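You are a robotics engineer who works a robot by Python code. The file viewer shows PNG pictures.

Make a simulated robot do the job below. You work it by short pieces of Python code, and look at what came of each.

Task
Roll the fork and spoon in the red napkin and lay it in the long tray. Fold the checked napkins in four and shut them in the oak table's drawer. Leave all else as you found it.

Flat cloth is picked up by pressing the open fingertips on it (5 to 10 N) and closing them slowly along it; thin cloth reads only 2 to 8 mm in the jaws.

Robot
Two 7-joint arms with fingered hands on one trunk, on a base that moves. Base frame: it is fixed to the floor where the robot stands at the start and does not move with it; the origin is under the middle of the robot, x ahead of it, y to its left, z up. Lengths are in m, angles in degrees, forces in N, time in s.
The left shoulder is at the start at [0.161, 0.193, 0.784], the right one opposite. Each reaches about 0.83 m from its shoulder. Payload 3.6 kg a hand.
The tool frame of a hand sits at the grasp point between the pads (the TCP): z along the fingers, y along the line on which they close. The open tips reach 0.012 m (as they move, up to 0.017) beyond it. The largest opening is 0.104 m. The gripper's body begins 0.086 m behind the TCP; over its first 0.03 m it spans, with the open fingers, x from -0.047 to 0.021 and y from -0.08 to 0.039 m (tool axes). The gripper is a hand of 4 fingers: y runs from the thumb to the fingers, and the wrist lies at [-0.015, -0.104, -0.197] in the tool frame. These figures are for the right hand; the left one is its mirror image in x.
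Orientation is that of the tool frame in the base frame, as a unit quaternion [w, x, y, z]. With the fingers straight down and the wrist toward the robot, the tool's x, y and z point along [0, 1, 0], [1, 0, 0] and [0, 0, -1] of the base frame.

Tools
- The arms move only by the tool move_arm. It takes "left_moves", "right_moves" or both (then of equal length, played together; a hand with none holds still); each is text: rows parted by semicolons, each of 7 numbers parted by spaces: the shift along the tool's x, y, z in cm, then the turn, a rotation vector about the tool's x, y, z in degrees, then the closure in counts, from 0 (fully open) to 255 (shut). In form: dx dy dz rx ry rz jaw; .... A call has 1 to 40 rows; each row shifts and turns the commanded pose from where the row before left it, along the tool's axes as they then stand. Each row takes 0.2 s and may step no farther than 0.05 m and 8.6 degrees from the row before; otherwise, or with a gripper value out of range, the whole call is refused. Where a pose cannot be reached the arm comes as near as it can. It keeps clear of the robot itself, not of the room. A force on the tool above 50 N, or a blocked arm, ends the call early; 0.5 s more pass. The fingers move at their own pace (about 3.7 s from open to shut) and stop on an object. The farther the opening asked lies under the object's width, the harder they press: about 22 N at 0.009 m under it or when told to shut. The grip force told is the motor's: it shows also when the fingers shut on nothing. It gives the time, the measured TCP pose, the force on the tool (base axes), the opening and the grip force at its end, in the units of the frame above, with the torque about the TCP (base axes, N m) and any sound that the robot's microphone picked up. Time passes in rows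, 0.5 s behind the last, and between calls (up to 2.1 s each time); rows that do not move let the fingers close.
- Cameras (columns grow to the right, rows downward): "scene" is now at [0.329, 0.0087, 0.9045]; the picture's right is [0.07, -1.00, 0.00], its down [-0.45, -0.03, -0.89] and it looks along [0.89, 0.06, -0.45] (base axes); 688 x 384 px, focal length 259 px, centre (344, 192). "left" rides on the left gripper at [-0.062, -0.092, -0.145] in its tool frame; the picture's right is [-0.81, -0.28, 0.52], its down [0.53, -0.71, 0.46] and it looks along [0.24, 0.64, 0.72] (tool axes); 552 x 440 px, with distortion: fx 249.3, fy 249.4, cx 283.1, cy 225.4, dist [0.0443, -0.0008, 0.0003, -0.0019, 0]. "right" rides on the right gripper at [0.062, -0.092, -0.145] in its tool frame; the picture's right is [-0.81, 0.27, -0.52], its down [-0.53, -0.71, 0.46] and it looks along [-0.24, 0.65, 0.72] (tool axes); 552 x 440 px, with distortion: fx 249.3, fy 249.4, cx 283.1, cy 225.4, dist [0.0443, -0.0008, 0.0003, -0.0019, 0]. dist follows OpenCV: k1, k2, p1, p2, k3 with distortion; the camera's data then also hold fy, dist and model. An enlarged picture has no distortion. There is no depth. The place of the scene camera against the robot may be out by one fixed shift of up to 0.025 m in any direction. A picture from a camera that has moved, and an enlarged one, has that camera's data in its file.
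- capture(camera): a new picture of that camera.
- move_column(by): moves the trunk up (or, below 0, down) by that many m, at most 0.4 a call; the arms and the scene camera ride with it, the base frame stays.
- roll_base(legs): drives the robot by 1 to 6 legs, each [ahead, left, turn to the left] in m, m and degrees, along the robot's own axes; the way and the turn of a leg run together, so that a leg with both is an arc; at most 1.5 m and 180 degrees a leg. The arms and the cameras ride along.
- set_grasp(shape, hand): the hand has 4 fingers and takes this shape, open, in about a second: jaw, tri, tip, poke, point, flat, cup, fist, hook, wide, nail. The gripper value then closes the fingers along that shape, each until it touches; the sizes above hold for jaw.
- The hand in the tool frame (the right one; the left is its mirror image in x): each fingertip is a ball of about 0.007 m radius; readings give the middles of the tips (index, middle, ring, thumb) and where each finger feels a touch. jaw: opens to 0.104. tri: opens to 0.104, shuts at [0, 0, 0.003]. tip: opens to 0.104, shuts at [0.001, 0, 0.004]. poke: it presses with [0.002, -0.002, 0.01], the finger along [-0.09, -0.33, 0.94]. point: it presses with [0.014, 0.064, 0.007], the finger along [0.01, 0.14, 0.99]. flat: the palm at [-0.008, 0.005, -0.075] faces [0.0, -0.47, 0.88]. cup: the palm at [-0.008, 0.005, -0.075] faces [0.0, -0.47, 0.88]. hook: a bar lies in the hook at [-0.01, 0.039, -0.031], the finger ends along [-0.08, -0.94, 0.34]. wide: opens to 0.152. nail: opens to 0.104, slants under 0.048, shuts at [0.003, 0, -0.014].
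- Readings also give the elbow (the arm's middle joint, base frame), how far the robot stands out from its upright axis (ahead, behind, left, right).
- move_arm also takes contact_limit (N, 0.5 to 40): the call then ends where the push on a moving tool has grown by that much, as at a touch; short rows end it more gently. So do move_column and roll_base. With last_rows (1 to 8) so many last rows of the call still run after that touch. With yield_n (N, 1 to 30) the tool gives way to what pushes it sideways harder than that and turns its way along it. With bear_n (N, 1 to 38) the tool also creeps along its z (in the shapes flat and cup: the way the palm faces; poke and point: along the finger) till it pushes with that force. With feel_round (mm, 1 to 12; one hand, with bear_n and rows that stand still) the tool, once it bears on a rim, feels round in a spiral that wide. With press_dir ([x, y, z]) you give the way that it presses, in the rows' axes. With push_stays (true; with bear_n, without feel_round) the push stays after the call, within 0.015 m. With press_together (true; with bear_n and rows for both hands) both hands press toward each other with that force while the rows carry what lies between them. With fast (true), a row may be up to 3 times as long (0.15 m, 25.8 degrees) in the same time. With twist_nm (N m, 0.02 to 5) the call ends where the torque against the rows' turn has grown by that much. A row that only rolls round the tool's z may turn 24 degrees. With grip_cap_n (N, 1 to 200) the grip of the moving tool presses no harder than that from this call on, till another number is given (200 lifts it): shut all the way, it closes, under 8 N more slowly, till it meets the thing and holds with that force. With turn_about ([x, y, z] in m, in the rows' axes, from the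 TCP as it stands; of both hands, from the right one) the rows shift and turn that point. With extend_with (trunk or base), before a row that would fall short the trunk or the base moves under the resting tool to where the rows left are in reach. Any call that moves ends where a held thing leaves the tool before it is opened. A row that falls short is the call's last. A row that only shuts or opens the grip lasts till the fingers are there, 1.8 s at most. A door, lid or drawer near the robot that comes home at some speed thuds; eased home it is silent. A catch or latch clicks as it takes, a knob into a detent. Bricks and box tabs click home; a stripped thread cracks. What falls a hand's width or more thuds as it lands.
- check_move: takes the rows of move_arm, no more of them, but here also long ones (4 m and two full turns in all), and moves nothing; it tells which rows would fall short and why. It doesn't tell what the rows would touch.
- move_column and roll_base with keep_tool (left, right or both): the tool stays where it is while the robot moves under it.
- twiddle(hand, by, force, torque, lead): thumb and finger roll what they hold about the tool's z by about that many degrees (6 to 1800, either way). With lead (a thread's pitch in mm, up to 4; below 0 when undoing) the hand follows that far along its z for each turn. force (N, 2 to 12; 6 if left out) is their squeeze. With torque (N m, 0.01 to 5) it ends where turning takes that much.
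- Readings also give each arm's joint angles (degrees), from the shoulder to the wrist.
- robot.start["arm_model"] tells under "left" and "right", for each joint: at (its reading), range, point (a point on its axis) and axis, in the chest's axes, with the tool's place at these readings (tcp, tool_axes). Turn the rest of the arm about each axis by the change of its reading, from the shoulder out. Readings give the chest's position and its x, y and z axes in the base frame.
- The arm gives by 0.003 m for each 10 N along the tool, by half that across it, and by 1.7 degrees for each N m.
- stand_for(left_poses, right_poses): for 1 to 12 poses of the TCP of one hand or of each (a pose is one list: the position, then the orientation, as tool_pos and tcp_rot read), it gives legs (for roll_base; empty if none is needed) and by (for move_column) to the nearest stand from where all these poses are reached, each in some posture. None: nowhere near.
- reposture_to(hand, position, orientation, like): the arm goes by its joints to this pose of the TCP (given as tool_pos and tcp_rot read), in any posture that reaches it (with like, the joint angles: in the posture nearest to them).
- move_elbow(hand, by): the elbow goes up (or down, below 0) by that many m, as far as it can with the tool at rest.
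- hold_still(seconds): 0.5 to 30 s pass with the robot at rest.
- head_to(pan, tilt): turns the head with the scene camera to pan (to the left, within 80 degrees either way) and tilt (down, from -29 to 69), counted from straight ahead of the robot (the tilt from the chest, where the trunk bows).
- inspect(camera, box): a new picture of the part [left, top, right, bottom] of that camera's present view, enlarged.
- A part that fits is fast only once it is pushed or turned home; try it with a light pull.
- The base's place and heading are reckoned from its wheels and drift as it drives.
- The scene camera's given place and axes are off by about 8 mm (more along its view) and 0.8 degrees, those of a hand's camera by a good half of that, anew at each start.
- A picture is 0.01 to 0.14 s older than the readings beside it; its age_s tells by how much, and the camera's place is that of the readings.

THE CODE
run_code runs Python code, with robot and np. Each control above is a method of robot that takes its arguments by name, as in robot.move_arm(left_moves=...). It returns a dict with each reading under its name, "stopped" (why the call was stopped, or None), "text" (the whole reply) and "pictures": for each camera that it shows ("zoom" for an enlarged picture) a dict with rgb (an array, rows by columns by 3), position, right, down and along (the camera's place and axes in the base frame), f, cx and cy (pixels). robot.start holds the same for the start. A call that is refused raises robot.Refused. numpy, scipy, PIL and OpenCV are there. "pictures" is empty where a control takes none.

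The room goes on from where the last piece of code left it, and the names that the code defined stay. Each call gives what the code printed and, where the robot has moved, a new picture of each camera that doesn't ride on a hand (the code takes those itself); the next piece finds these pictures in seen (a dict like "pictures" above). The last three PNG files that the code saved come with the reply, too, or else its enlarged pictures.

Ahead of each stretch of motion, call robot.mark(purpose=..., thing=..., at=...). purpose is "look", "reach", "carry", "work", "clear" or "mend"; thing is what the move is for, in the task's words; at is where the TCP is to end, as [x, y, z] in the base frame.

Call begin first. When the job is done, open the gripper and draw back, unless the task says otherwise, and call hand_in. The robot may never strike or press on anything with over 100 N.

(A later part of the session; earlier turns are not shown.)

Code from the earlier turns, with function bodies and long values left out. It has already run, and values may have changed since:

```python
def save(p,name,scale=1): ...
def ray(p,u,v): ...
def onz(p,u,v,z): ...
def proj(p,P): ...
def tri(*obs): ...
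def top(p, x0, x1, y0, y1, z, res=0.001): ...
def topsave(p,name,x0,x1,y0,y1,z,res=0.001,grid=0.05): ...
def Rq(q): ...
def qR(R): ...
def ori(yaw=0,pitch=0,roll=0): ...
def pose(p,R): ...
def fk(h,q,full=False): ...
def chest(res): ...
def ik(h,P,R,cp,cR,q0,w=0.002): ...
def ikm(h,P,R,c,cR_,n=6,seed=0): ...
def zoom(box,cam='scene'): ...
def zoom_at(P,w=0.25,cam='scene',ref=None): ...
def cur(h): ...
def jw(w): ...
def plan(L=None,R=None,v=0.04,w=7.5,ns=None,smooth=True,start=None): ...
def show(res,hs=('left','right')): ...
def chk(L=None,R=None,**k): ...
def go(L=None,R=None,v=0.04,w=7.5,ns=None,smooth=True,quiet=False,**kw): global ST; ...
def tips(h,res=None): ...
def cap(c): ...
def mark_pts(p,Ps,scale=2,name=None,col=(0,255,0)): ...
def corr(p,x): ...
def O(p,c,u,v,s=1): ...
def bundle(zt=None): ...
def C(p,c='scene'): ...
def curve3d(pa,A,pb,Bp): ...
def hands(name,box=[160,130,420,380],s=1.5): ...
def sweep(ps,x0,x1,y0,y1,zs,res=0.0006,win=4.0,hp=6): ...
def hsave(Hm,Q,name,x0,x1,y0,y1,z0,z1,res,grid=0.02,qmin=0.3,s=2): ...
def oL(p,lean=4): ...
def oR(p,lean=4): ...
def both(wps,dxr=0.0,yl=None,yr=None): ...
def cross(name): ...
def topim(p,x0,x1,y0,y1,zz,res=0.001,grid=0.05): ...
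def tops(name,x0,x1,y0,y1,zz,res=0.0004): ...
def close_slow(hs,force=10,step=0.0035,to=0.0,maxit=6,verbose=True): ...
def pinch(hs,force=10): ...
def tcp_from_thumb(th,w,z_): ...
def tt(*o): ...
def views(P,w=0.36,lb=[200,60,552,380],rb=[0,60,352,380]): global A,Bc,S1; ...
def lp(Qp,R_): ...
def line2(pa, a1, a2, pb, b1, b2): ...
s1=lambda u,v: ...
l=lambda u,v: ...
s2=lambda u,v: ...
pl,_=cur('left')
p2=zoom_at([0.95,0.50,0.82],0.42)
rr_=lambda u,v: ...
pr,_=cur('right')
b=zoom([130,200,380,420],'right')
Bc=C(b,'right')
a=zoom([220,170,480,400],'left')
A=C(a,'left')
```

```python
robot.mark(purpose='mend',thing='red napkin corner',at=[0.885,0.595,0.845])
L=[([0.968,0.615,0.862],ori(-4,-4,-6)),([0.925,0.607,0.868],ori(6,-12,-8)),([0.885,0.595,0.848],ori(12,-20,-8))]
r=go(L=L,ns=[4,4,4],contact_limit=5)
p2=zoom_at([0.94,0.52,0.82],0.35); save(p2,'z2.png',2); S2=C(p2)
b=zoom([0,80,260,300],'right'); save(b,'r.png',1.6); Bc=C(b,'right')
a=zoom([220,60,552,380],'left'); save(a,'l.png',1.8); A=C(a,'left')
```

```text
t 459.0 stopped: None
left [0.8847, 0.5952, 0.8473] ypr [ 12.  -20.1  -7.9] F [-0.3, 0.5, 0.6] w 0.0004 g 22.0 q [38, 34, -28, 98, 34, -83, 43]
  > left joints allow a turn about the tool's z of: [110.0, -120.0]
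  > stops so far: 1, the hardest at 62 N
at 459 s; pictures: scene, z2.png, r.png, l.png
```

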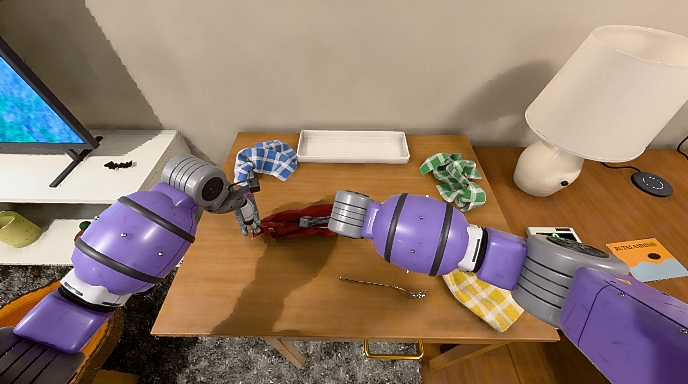

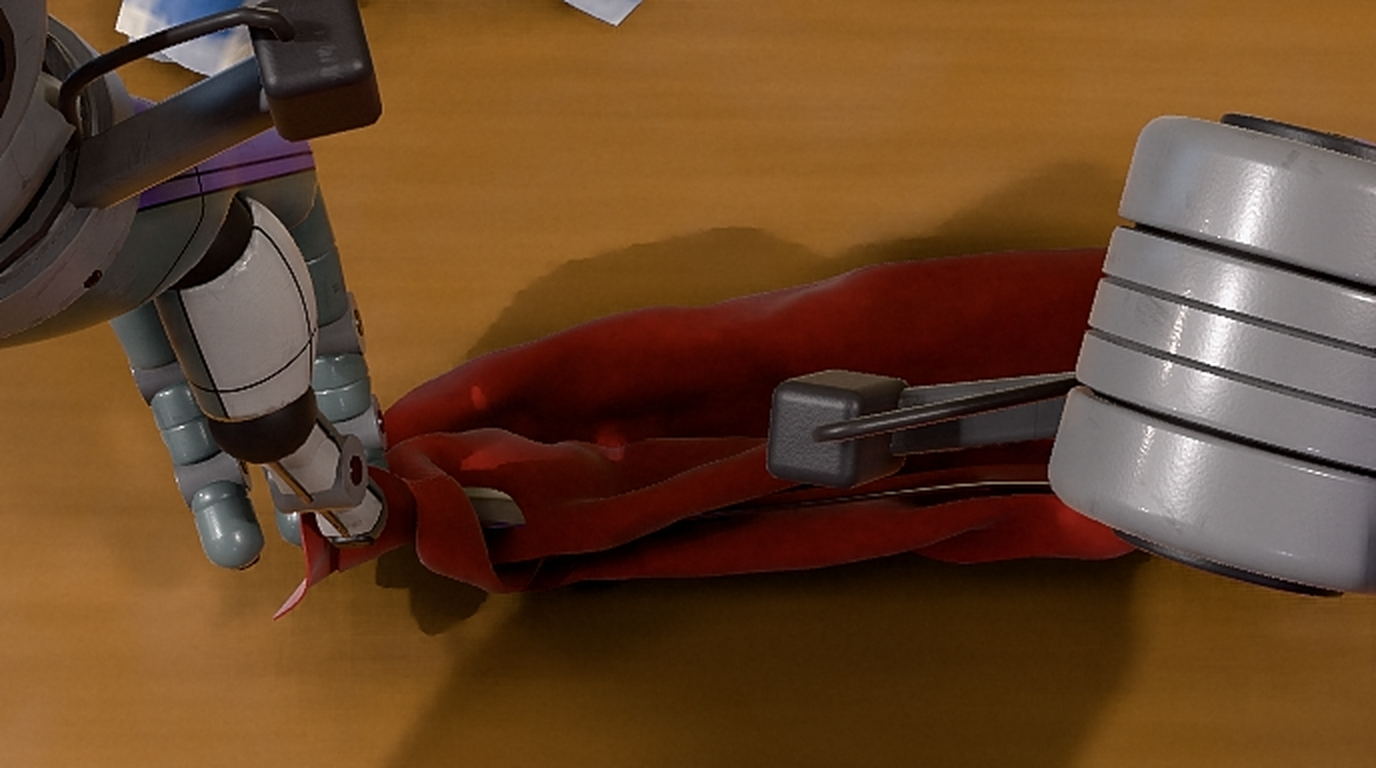

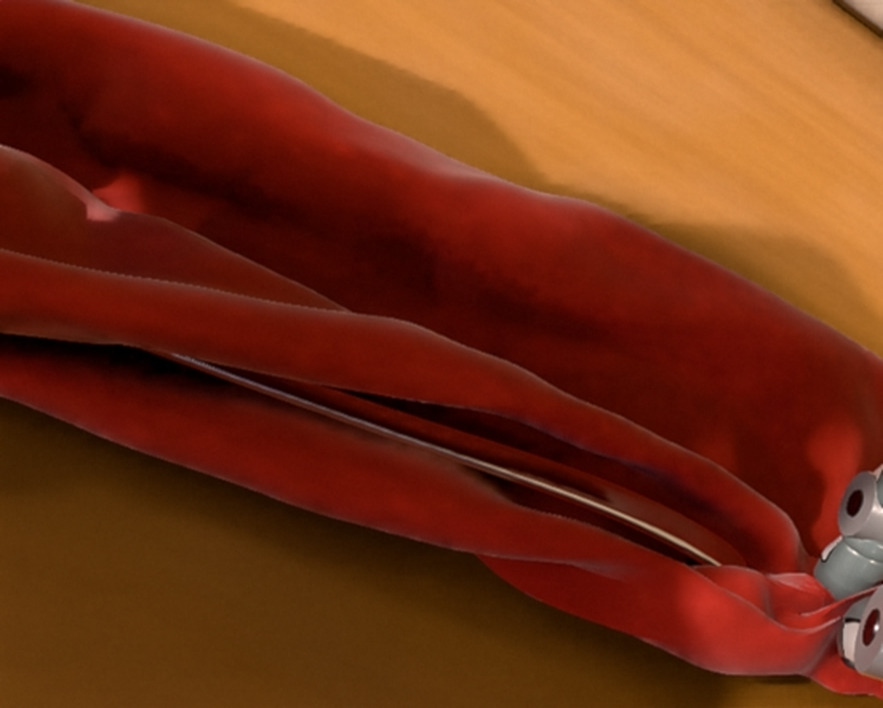

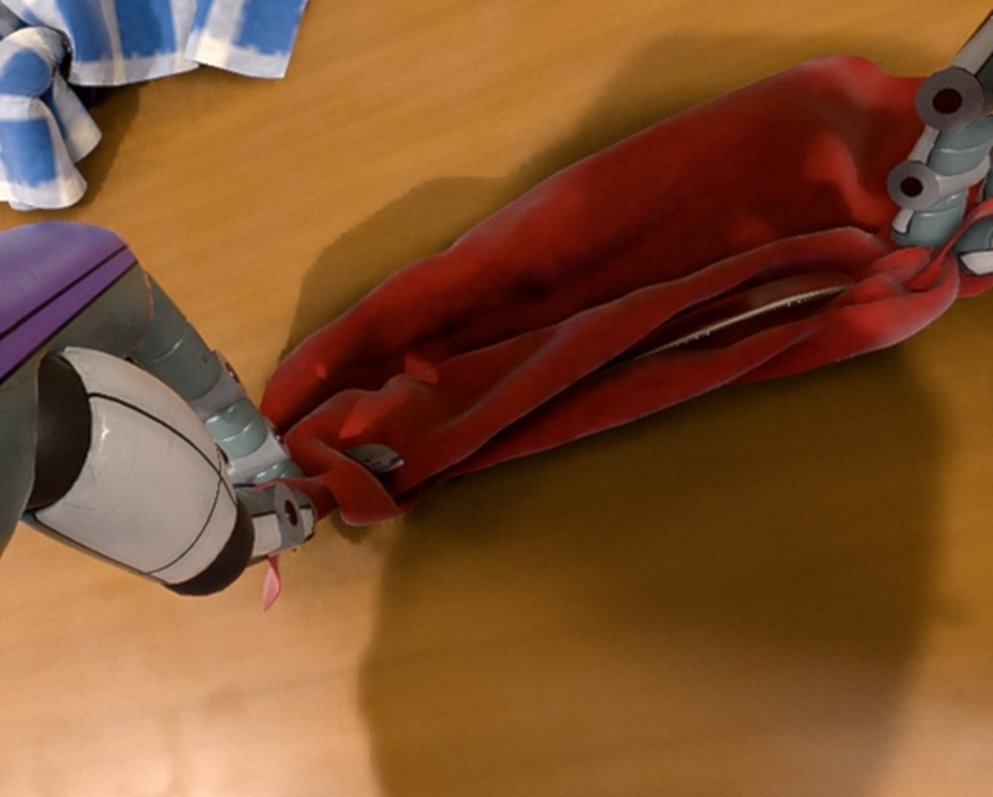

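```python
p2=zoom([250,205,310,245],'scene'); save(p2,'z2.png',2); S2=C(p2)
a=zoom([280,190,400,290],'left'); save(a,'l.png',2); A=C(a,'left')
```

```text
at 459 s; pictures: z2.png, l.png
```

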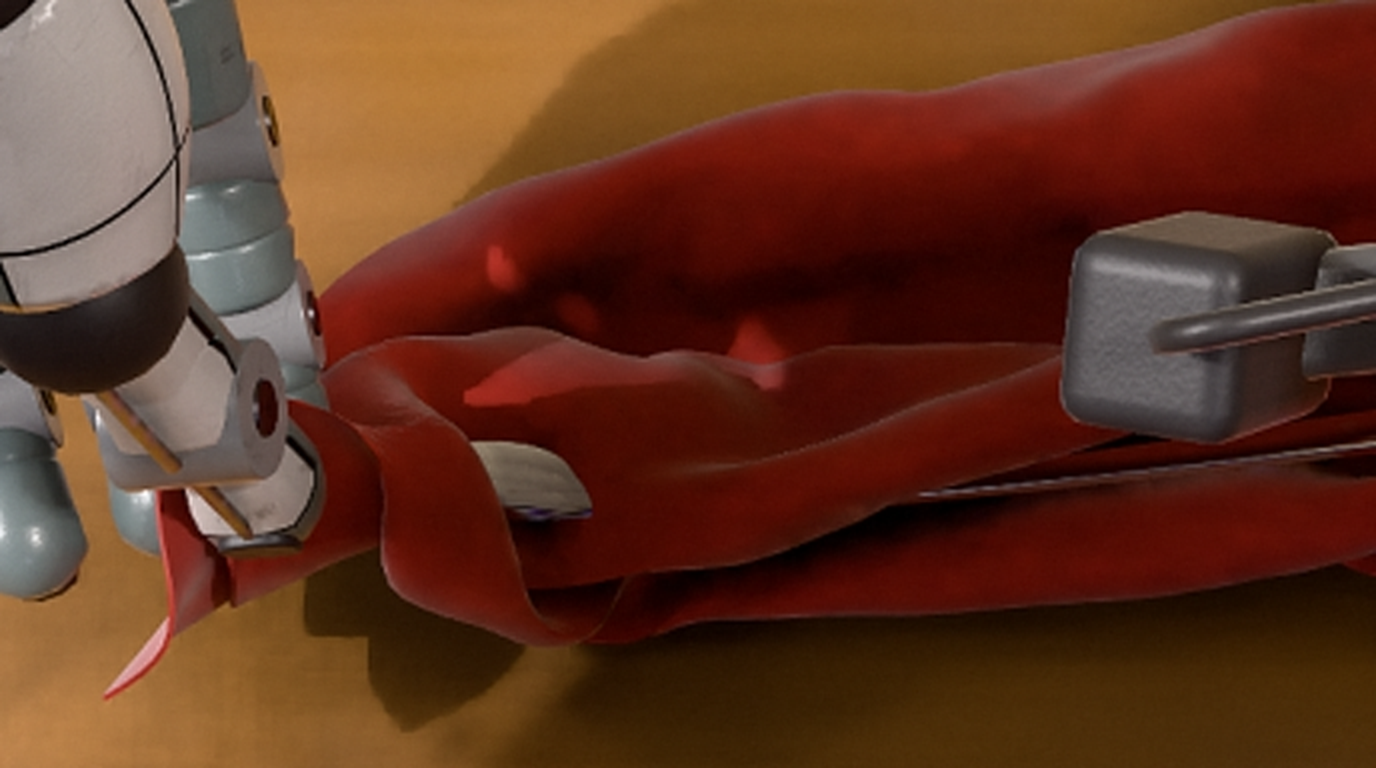

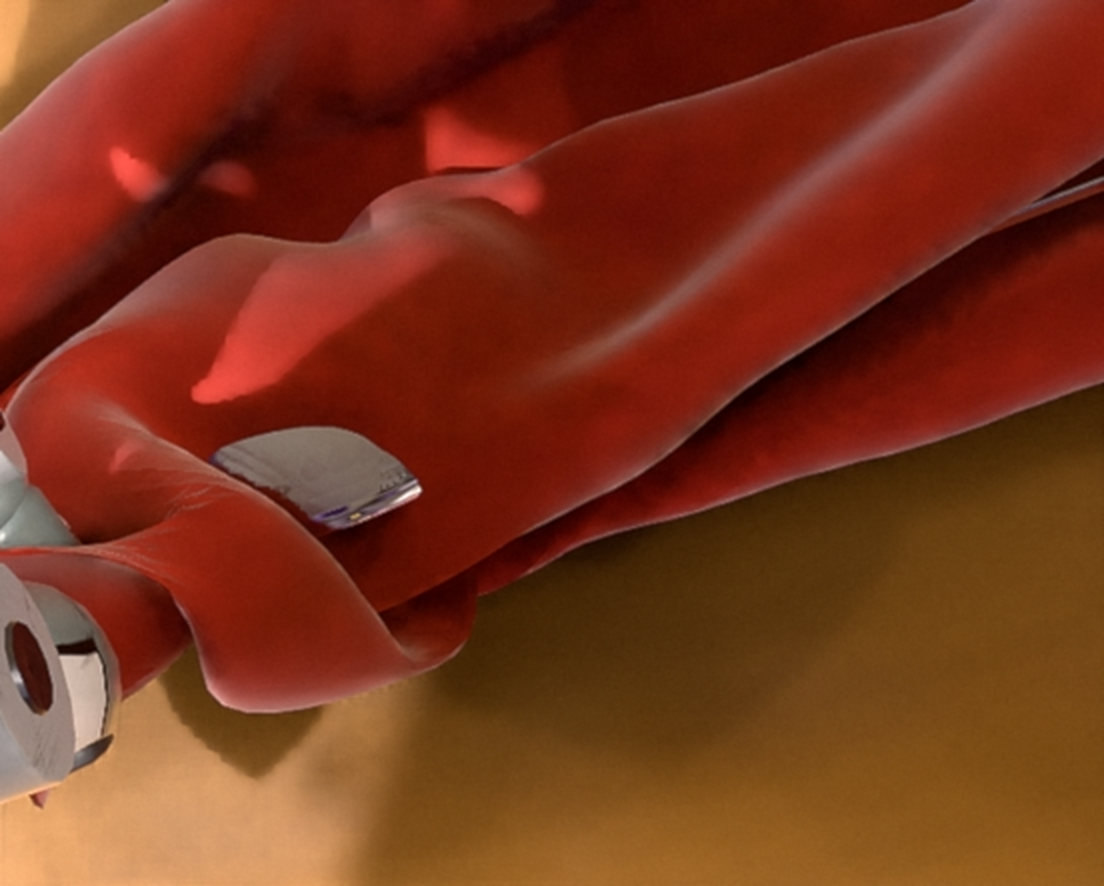

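```python
robot.mark(purpose='mend',thing='red napkin corner',at=[0.875,0.615,0.87])
r=go(L=[([0.872,0.612,0.822],ori(8,-12,-6))],ns=[4],contact_limit=5,quiet=True)
r=go(L=[(None,None,jw(0.028)),(None,None),([0.872,0.63,0.87],ori(4,-5,-8),jw(0.036))],ns=[6,1,4])
p2=zoom_at([0.90,0.56,0.82],0.26); save(p2,'z2.png',2); S2=C(p2)
a=zoom([240,160,480,380],'left'); save(a,'l.png',2); A=C(a,'left')
```

```text
t 465.3 stopped: None
left [0.8723, 0.6301, 0.8703] ypr [ 4.2 -4.7 -7.6] F [-0.3, 0.2, 0.1] w 0.0335 g 0.1 q [26, 45, -22, 112, 32, -68, 39]
  > left joints allow a turn about the tool's z of: [190.0, -70.0]
  > stops so far: 1, the hardest at 62 N
at 465 s; pictures: scene, z2.png, l.png
```

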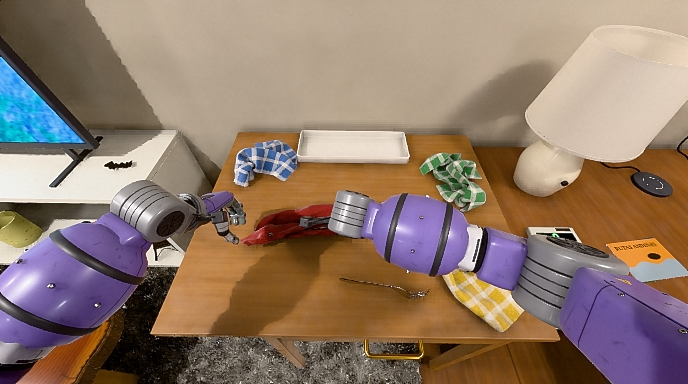

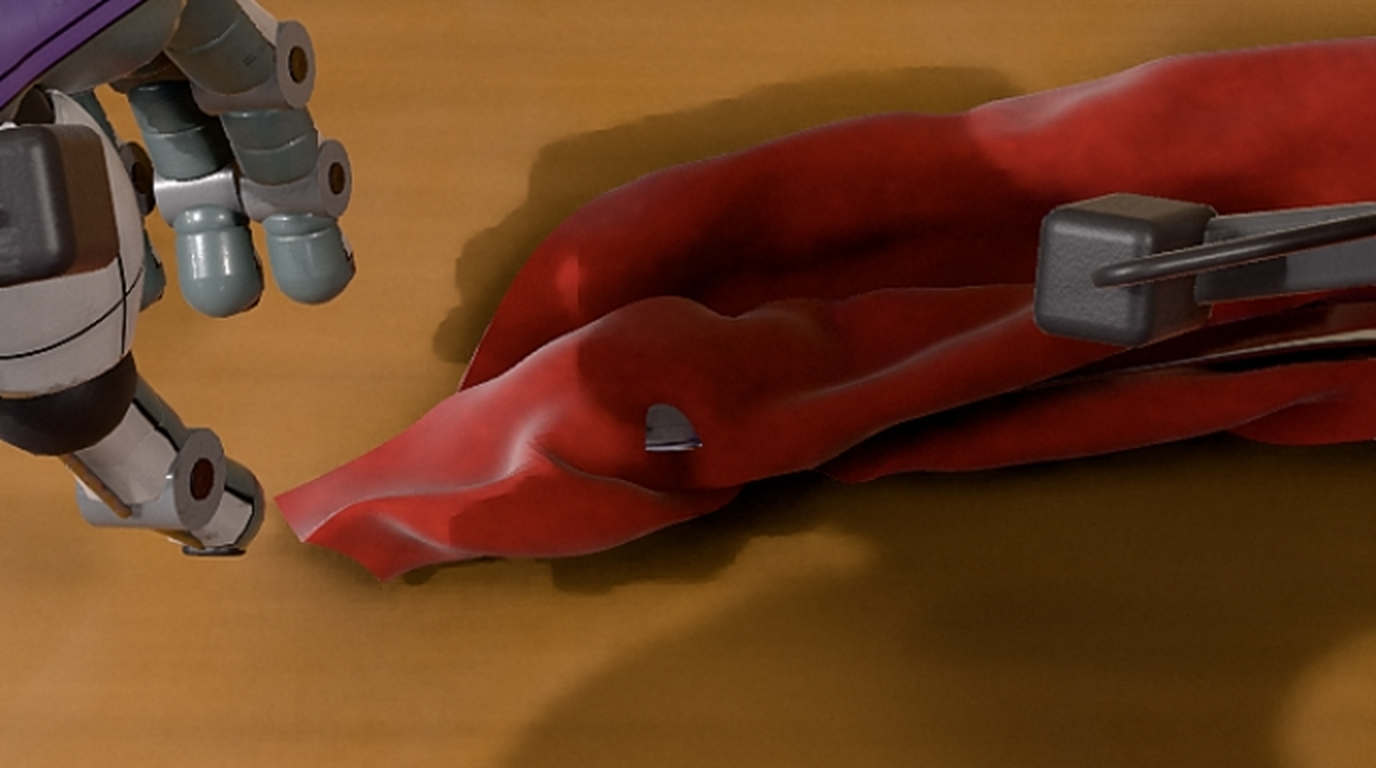

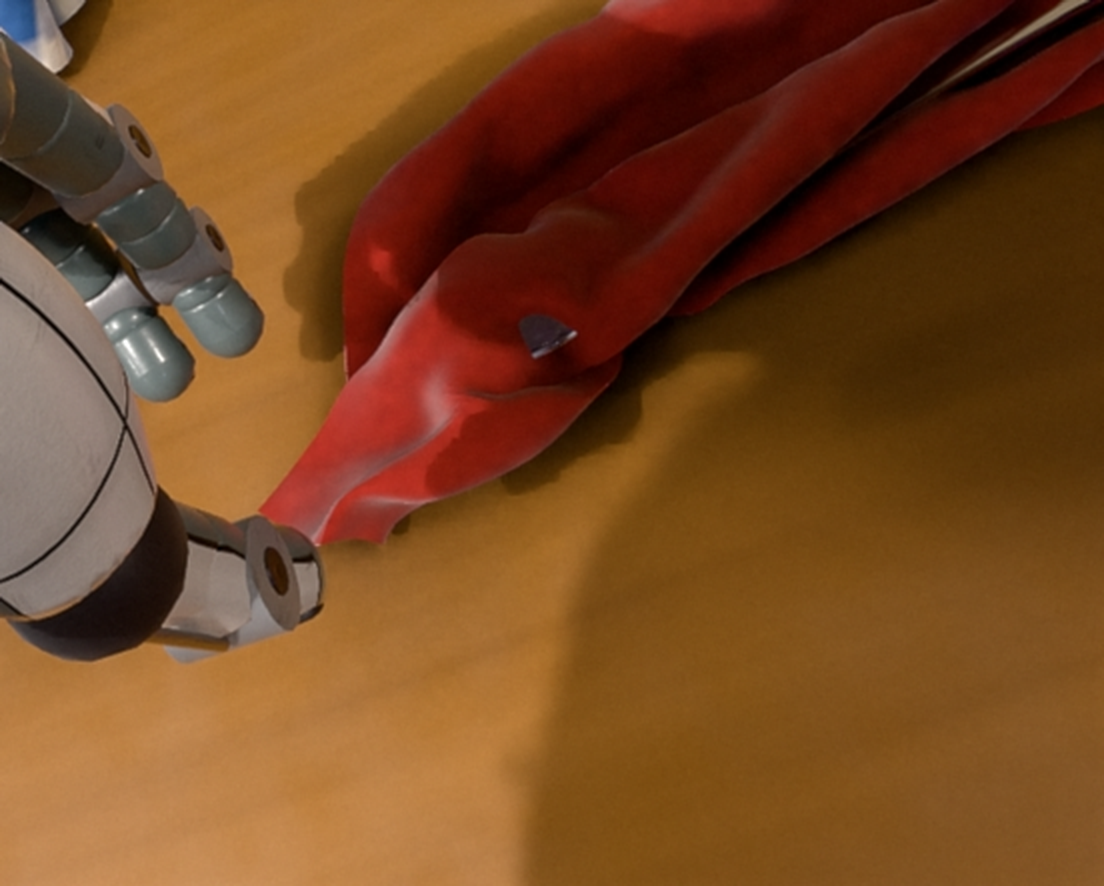

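```python
l=lambda u,v:(A,u/2,v/2)
print('corner',tt(l(260,512),s2(275,497)))
print('notch',tt(l(320,545),s2(303,541)))
print('pt2',tt(l(384,543),s2(384,581)))
print('edge',tt(l(350,380),s2(460,392)))
print('edge top',tt(l(475,236),s2(668,297)))
print('rim',tt(l(535,357),s2(646,449)),tt(l(577,333),s2(703,446)))
print('fold',tt(l(620,362),s2(738,492)))
```

```text
corner ([0.8814, 0.6456, 0.8094], [0.0002, 0.0002])
notch ([0.862, 0.6296, 0.8284], [0.0001, 0.0001])
pt2 ([0.8634, 0.6202, 0.8103], [0.0001, 0.0001])
edge ([0.9034, 0.6149, 0.8105], [0.0006, 0.0006])
edge top ([0.9182, 0.5743, 0.8222], [0.0003, 0.0003])
rim ([0.8868, 0.574, 0.8178], [0.0005, 0.0005]) ([0.8887, 0.5637, 0.8161], [0.0003, 0.0003])
fold ([0.8824, 0.5577, 0.8086], [0.0008, 0.0008])
at 465 s; pictures: none, as the robot has not moved
```

```python
robot.mark(purpose='mend',thing='red napkin corner',at=[0.879,0.631,0.815])
r=go(L=[([0.879,0.631,0.8165],ori(14,-0.5,-3),jw(0.042))],ns=[5],quiet=True)
r=pinch(['left'],7)
pl,_=cur('left'); pr,_=cur('right')
robot.mark(purpose='mend',thing='red napkin',at=[0.97,0.57,1.06])
L=[(pl+[0,0,0.012],None),([0.89,0.615,0.89],ori(8,0,-6)),([0.94,0.585,0.99],ori(0,5,-10)),([0.98,0.565,1.07],ori(0,10,-12))]
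R=[(pr+[0,0,0.012],None),([0.915,0.378,0.89],ori(-2,0,4)),([0.945,0.35,0.99],ori(0,5,10)),([0.98,0.33,1.07],ori(0,10,12))]
chk(L=L,R=R,ns=[3,5,6,6])
r=go(L=L,R=R,ns=[3,5,6,6])
ST=robot.hold_still(seconds=0.6)
p2=zoom_at([0.97,0.45,0.95],0.5); save(p2,'z2.png',2); S2=C(p2)
A,Bc=hands('h.png',[200,150,552,440])
```

```text
t 473.7 stopped: None
left [0.881, 0.6308, 0.8109] ypr [14.2  0.  -3.2] F [-0.9, -0.9, 8.2] w 0.0055 g 22.4 q [23, 37, -26, 105, 11, -64, 50]
  > left_mean force: [-0.56, 0.56, 6.94]
  > right_mean force: [-0.22, -0.55, -0.06]
  > left joints allow a turn about the tool's z of: [200.0, -180.0]
  > stops so far: 1, the hardest at 62 N
[[-0.0064, 0.0086, 0.0032], [0.0105, 0.0063, 0.0009], [0.0278, 0.0071, 0.0005], [0.0, -0.0033, 0.0009]]
20 rows; every row is in reach
left fingertips at the last pose, as now bent (base frame): [[0.989, 0.559, 1.065], [0.987, 0.575, 1.064], [0.988, 0.592, 1.061], [0.978, 0.564, 1.064]]
right fingertips at the last pose, as now bent (base frame): [[0.986, 0.34, 1.069], [0.988, 0.32, 1.065], [0.984, 0.304, 1.064], [0.976, 0.331, 1.068]]
t 478.3 stopped: None
left [0.9804, 0.5641, 1.0657] ypr [  0.1   9.8 -11.7] F [-11.3, -8.1, -3.1] w 0.0001 g 22.3 q [54, 36, -23, 111, 35, -82, 37]
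right [0.9808, 0.3299, 1.069] ypr [-0.2  9.9 12.1] F [-0.4, -0.4, -0.6] w 0.0013 g 21.7 q [79, 36, -61, 110, 35, -77, 67]
  > left joints allow a turn about the tool's z of: [190.0, -50.0]
  > right joints allow a turn about the tool's z of: [120.0, -200.0]
  > stops so far: 1, the hardest at 62 N
at 480 s; pictures: scene, z2.png, h.png
```

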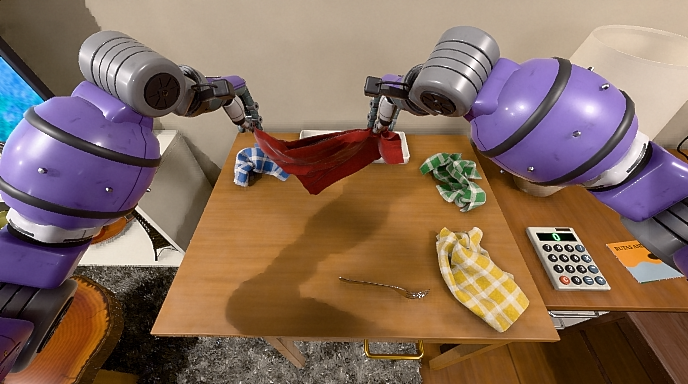

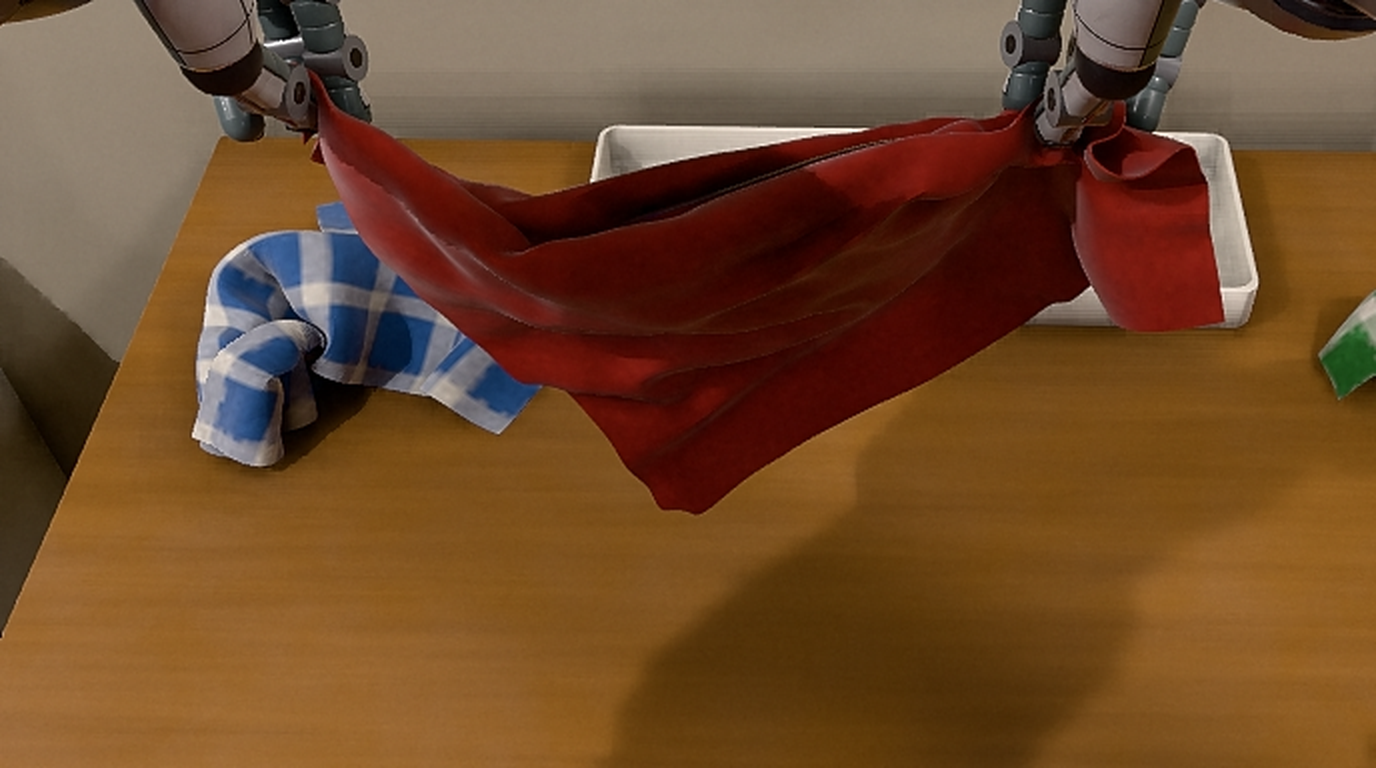

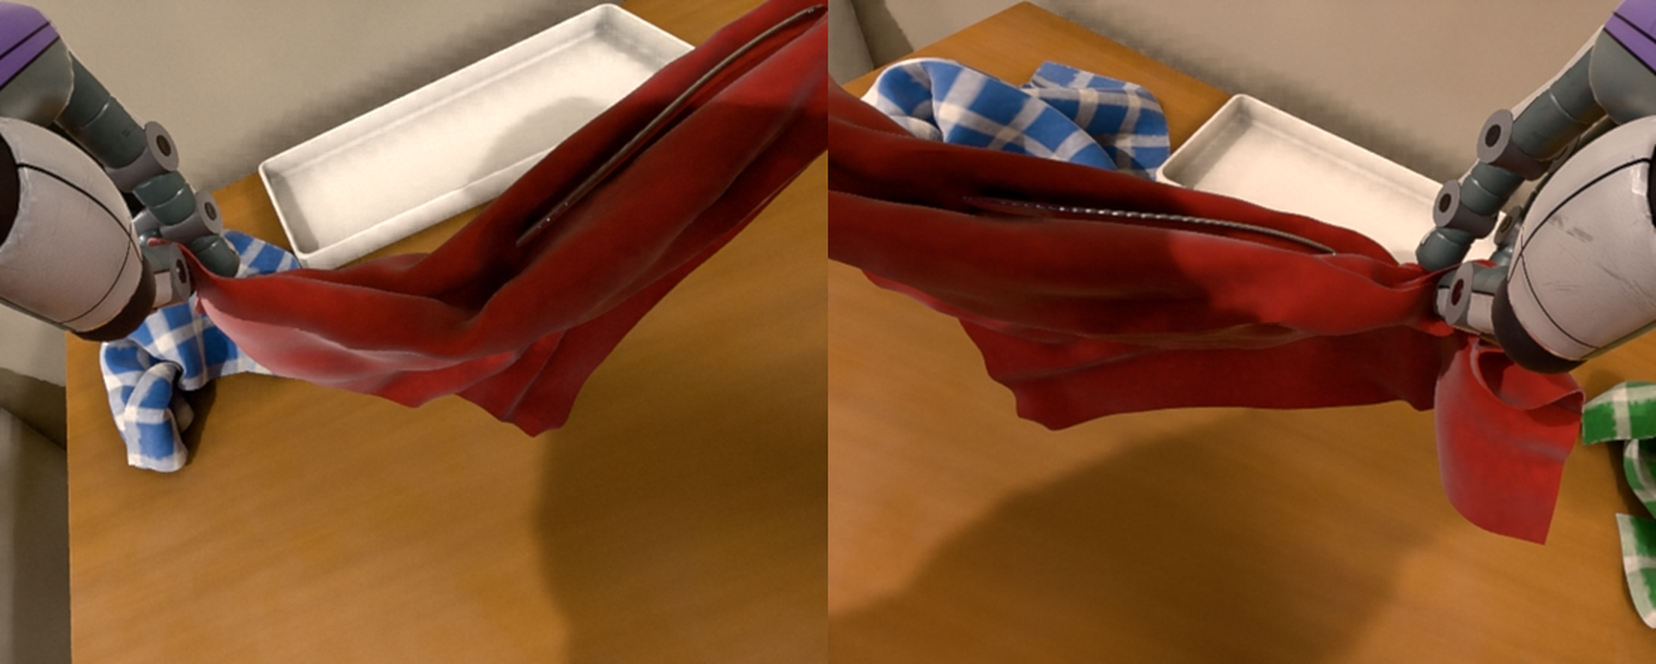

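```python
show(ST); print(ST['left_fingertips'],ST['left_moment'],ST['left_elbow'])
a=cap('left'); save(a,'l.png',1.6)
```

```text
t 479.0 stopped: None
left [0.9802, 0.5646, 1.0655] ypr [  0.1   9.9 -11.8] F [0.1, 0.0, 0.1] w 0.0 g 22.1 q [54, 36, -23, 111, 35, -81, 37]
right [0.9807, 0.3305, 1.0693] ypr [-0.1  9.9 12. ] F [-0.3, -0.4, -0.6] w 0.0013 g 22.2 q [79, 36, -61, 110, 35, -77, 67]
  > left_mean force: [0.07, 0.01, 0.1]
  > right_mean force: [-0.29, -0.4, -0.66]
  > stops so far: 1, the hardest at 62 N
[[-0.007, 0.0047, 0.0036], [0.0103, 0.013, 0.0056], [0.0277, 0.0015, -0.0006], [0.0063, 0.0037, -0.0011]] [-0.01, 0.03, -0.02] [0.64, 0.752, 1.08]
at 482 s; pictures: l.png
```

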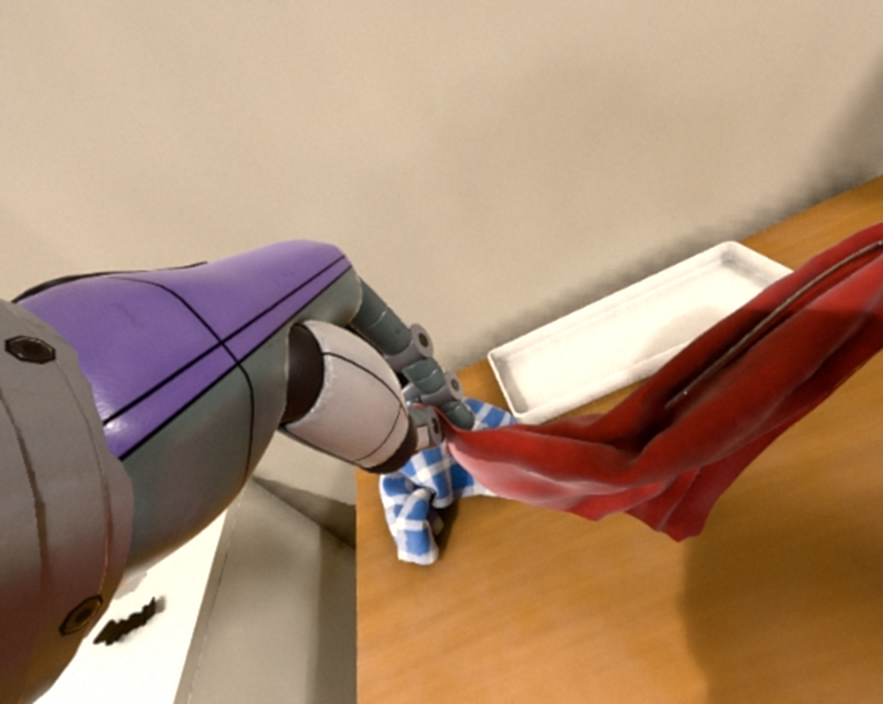

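```python
robot.mark(purpose='mend',thing='red napkin corner',at=[0.88,0.45,1.0])
L=[([0.93,0.52,1.03],ori(4,2,-18)),([0.885,0.455,1.0],ori(8,-5,-28))]
R=[([0.98,0.345,1.055],ori(0,8,18)),([0.98,0.355,1.04],ori(0,6,24))]
chk(L=L,R=R,ns=[5,6])
r=go(L=L,R=R,ns=[5,6],grip_cap_n=14)
ST=robot.hold_still(seconds=0.8)
p2=zoom_at([0.94,0.43,0.93],0.4); save(p2,'z2.png',2); S2=C(p2)
A,Bc=hands('h.png',[200,130,552,440])
```

```text
11 rows; every row is in reach
left fingertips at the last pose, as now bent (base frame): [[0.887, 0.448, 1.002], [0.896, 0.463, 0.989], [0.882, 0.48, 0.987], [0.888, 0.461, 0.998]]
right fingertips at the last pose, as now bent (base frame): [[0.985, 0.365, 1.042], [0.987, 0.346, 1.034], [0.983, 0.33, 1.029], [0.975, 0.355, 1.039]]
t 484.8 stopped: None
left [0.8843, 0.4545, 1.0001] ypr [  7.7  -5.  -27.8] F [0.0, 0.6, 0.2] w 0.0 g 13.8 q [40, 26, -26, 123, 30, -88, 60]
right [0.9796, 0.3539, 1.0398] ypr [ 0.3  6.  24. ] F [-0.2, -0.7, -0.2] w 0.0 g 14.0 q [72, 36, -58, 106, 39, -65, 68]
  > left joints allow a turn about the tool's z of: [230.0, -100.0]
  > right joints allow a turn about the tool's z of: [140.0, -150.0]
  > stops so far: 1, the hardest at 62 N
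at 487 s; pictures: scene, z2.png, h.png
```

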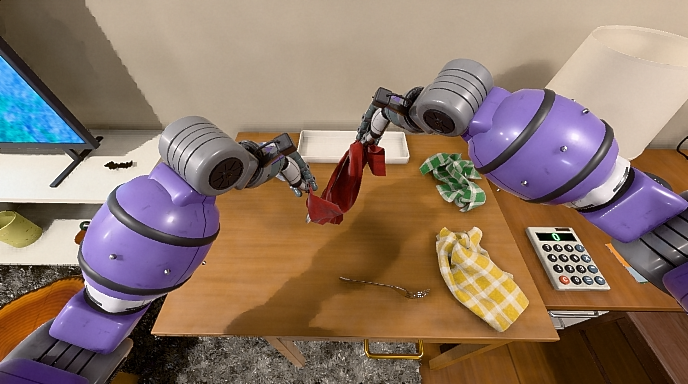

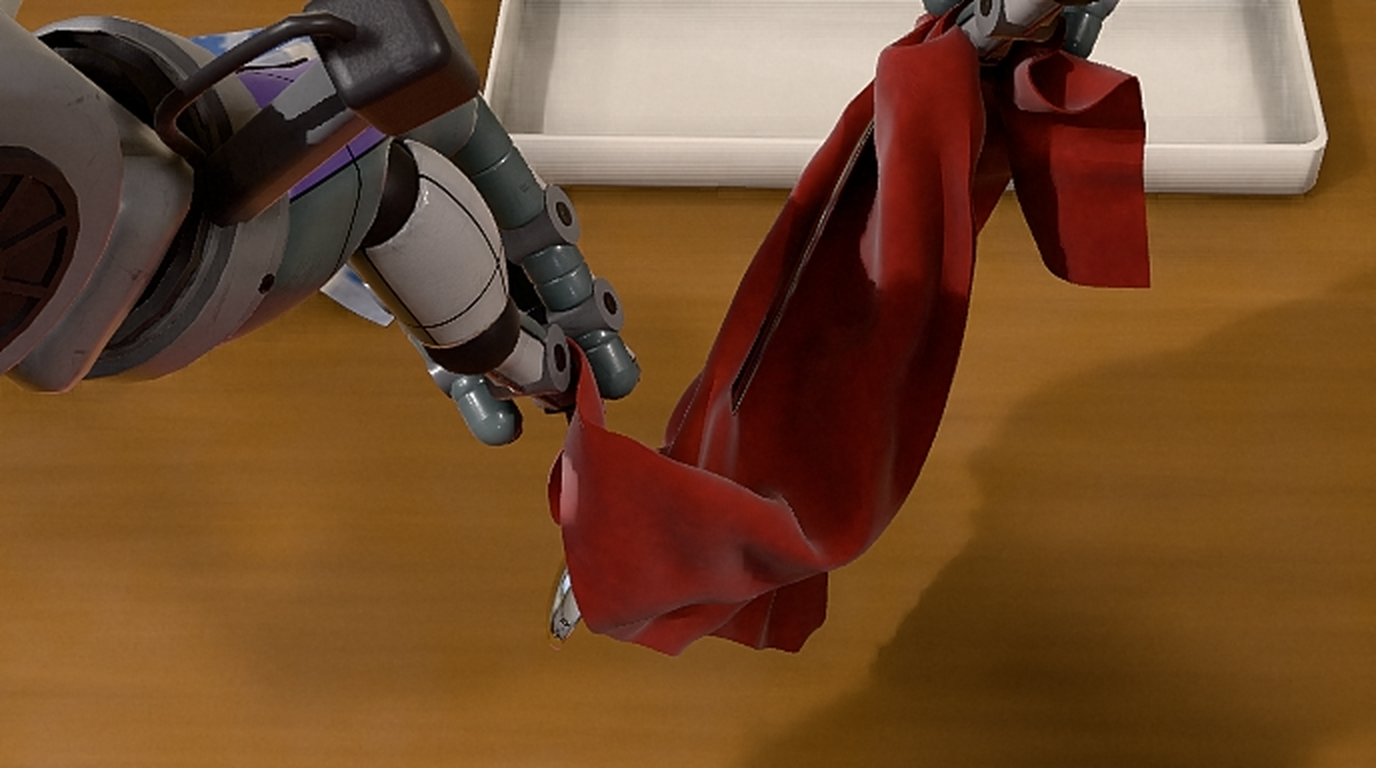

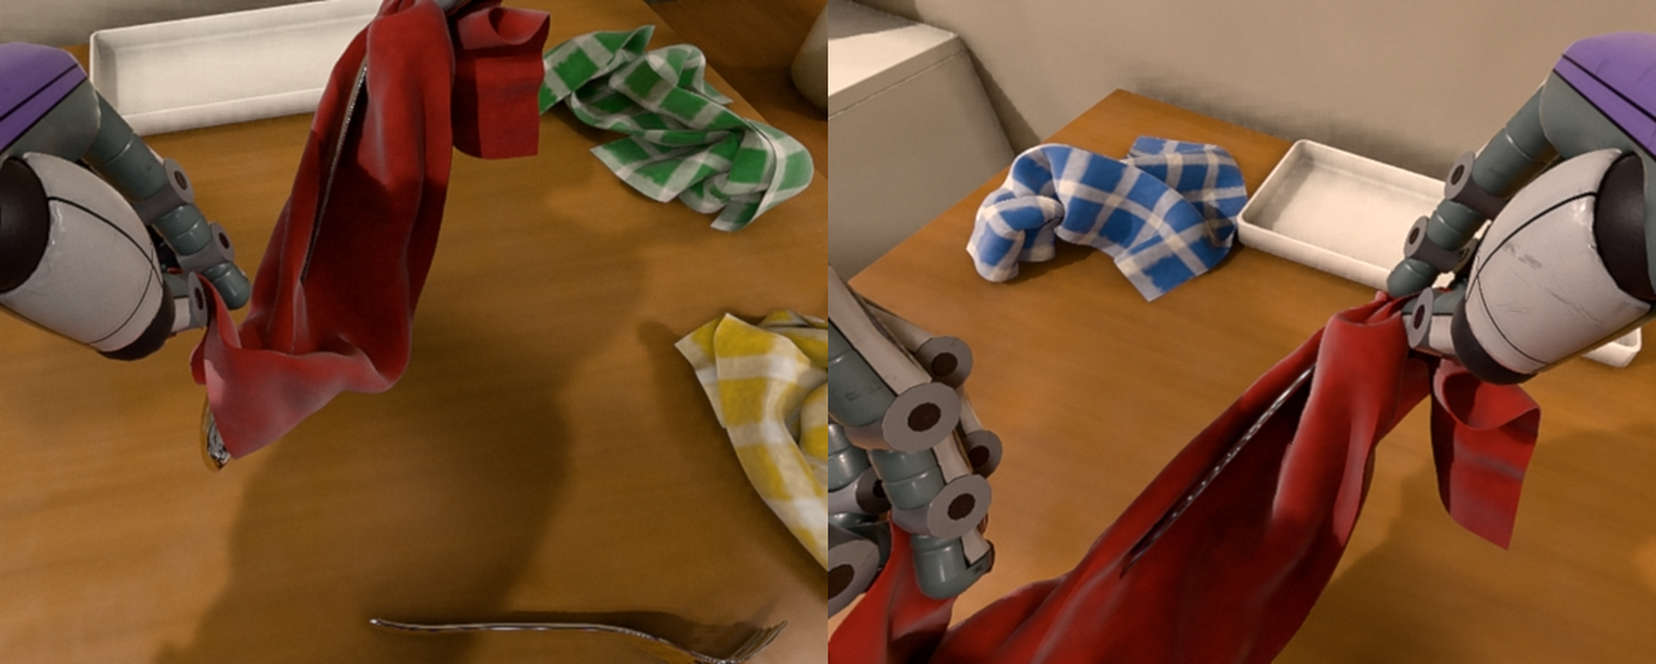

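```python
robot.mark(purpose='mend',thing='spoon',at=[0.98,0.31,0.835])
L=[([0.895,0.48,0.94],ori(8,-8,-26)),([0.885,0.465,0.885],ori(8,-10,-26)),([0.865,0.44,0.838],ori(8,-10,-26))]
R=[([0.985,0.365,0.97],ori(0,5,24)),([0.985,0.335,0.895],ori(0,2,24)),([0.98,0.305,0.838],ori(0,0,22))]
chk(L=L,R=R,ns=[5,5,5])
r=go(L=L,R=R,ns=[5,5,5])
p2=zoom_at([0.94,0.43,0.82],0.4); save(p2,'z2.png',2); S2=C(p2)
A,Bc=hands('h.png',[160,60,500,380])
```

```text
15 rows; every row is in reach
left fingertips at the last pose, as now bent (base frame): [[0.868, 0.433, 0.838], [0.875, 0.448, 0.826], [0.861, 0.464, 0.826], [0.867, 0.447, 0.835]]
right fingertips at the last pose, as now bent (base frame): [[0.986, 0.313, 0.837], [0.987, 0.297, 0.831], [0.981, 0.28, 0.828], [0.976, 0.305, 0.836]]
t 490.2 stopped: None
left [0.8642, 0.4397, 0.838] ypr [  8.1 -10.3 -26.3] F [0.3, 0.8, 0.3] w 0.0 g 13.7 q [27, 22, -31, 107, 21, -67, 55]
right [0.9802, 0.3056, 0.838] ypr [ 0.1  0.1 21.9] F [-0.3, -0.4, -0.2] w 0.0 g 14.1 q [59, 34, -66, 83, 36, -41, 60]
  > left joints allow a turn about the tool's z of: [200.0, -80.0]
  > right joints allow a turn about the tool's z of: [110.0, -20.0]
  > stops so far: 1, the hardest at 62 N
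at 491 s; pictures: scene, z2.png, h.png
```

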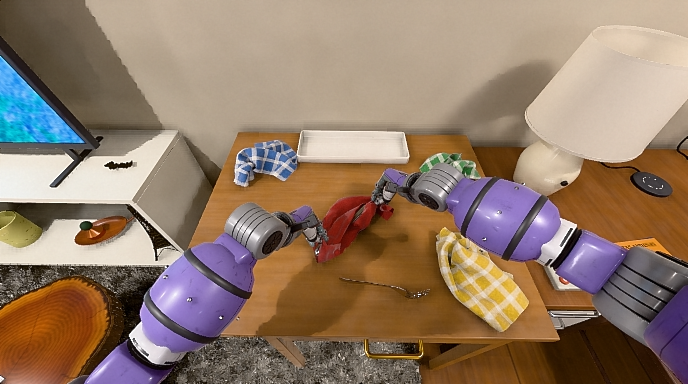

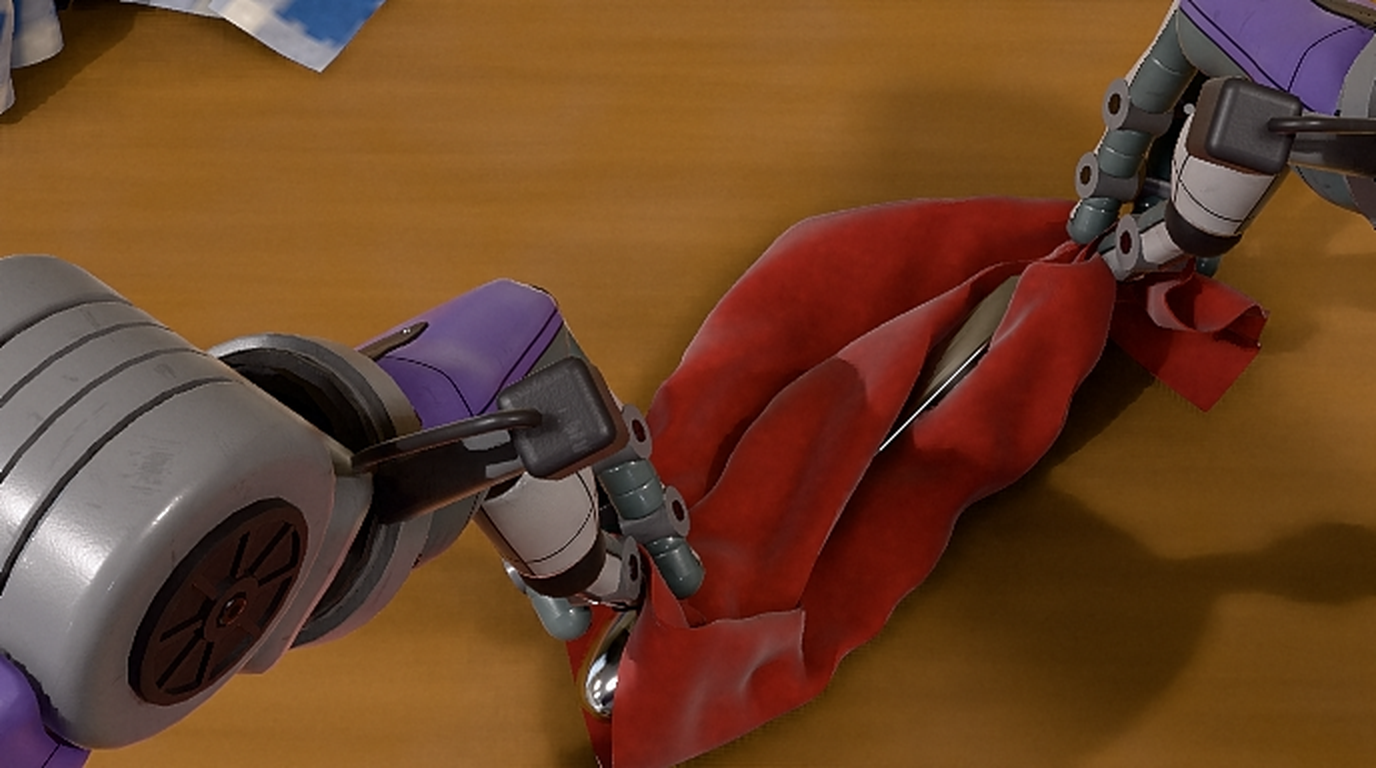

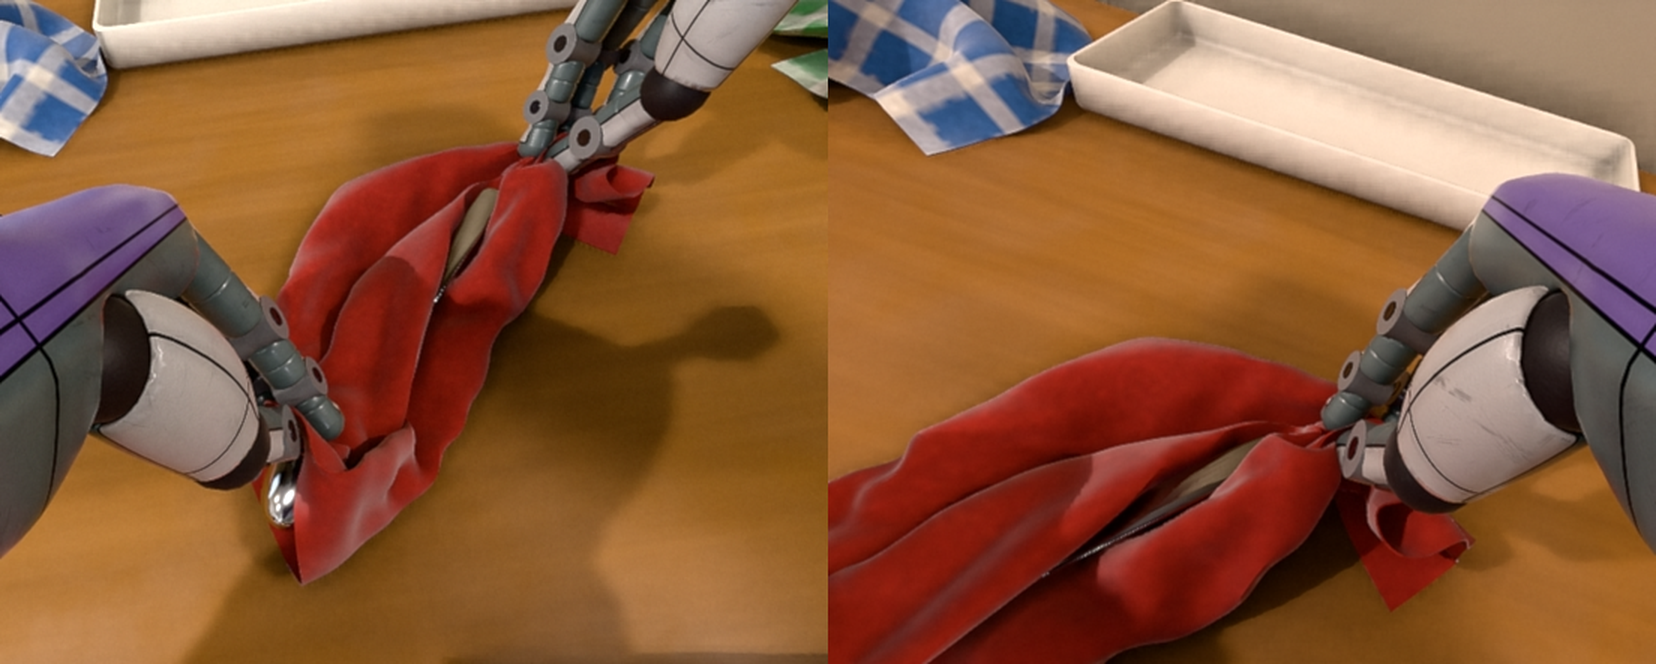

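```python
robot.mark(purpose='mend',thing='red napkin corner',at=[0.85,0.375,0.83])
L=[([0.857,0.41,0.85],None),([0.852,0.372,0.83],None)]
r=go(L=L,ns=[4,4],quiet=True)
r=go(L=[(None,None,jw(0.024)),(None,None),([0.85,0.385,0.868],None,jw(0.03)),([0.84,0.47,0.885],ori(35,0,-10),jw(0.05))],ns=[6,1,3,6])
p2=zoom_at([0.87,0.43,0.82],0.3); save(p2,'z2.png',2); S2=C(p2)
a=zoom([240,170,480,400],'left'); save(a,'l.png',2); A=C(a,'left')
b=zoom([0,250,250,440],'right'); save(b,'r.png',1.6); Bc=C(b,'right')
```

```text
t 497.9 stopped: None
left [0.839, 0.4704, 0.8839] ypr [ 34.9   0.1 -10.2] F [-0.3, 0.6, 0.4] w 0.048 g 0.0 q [26, 15, -39, 120, -16, -98, 74]
  > left joints allow a turn about the tool's z of: [290.0, -40.0]
  > stops so far: 1, the hardest at 62 N
at 498 s; pictures: scene, z2.png, l.png, r.png
```

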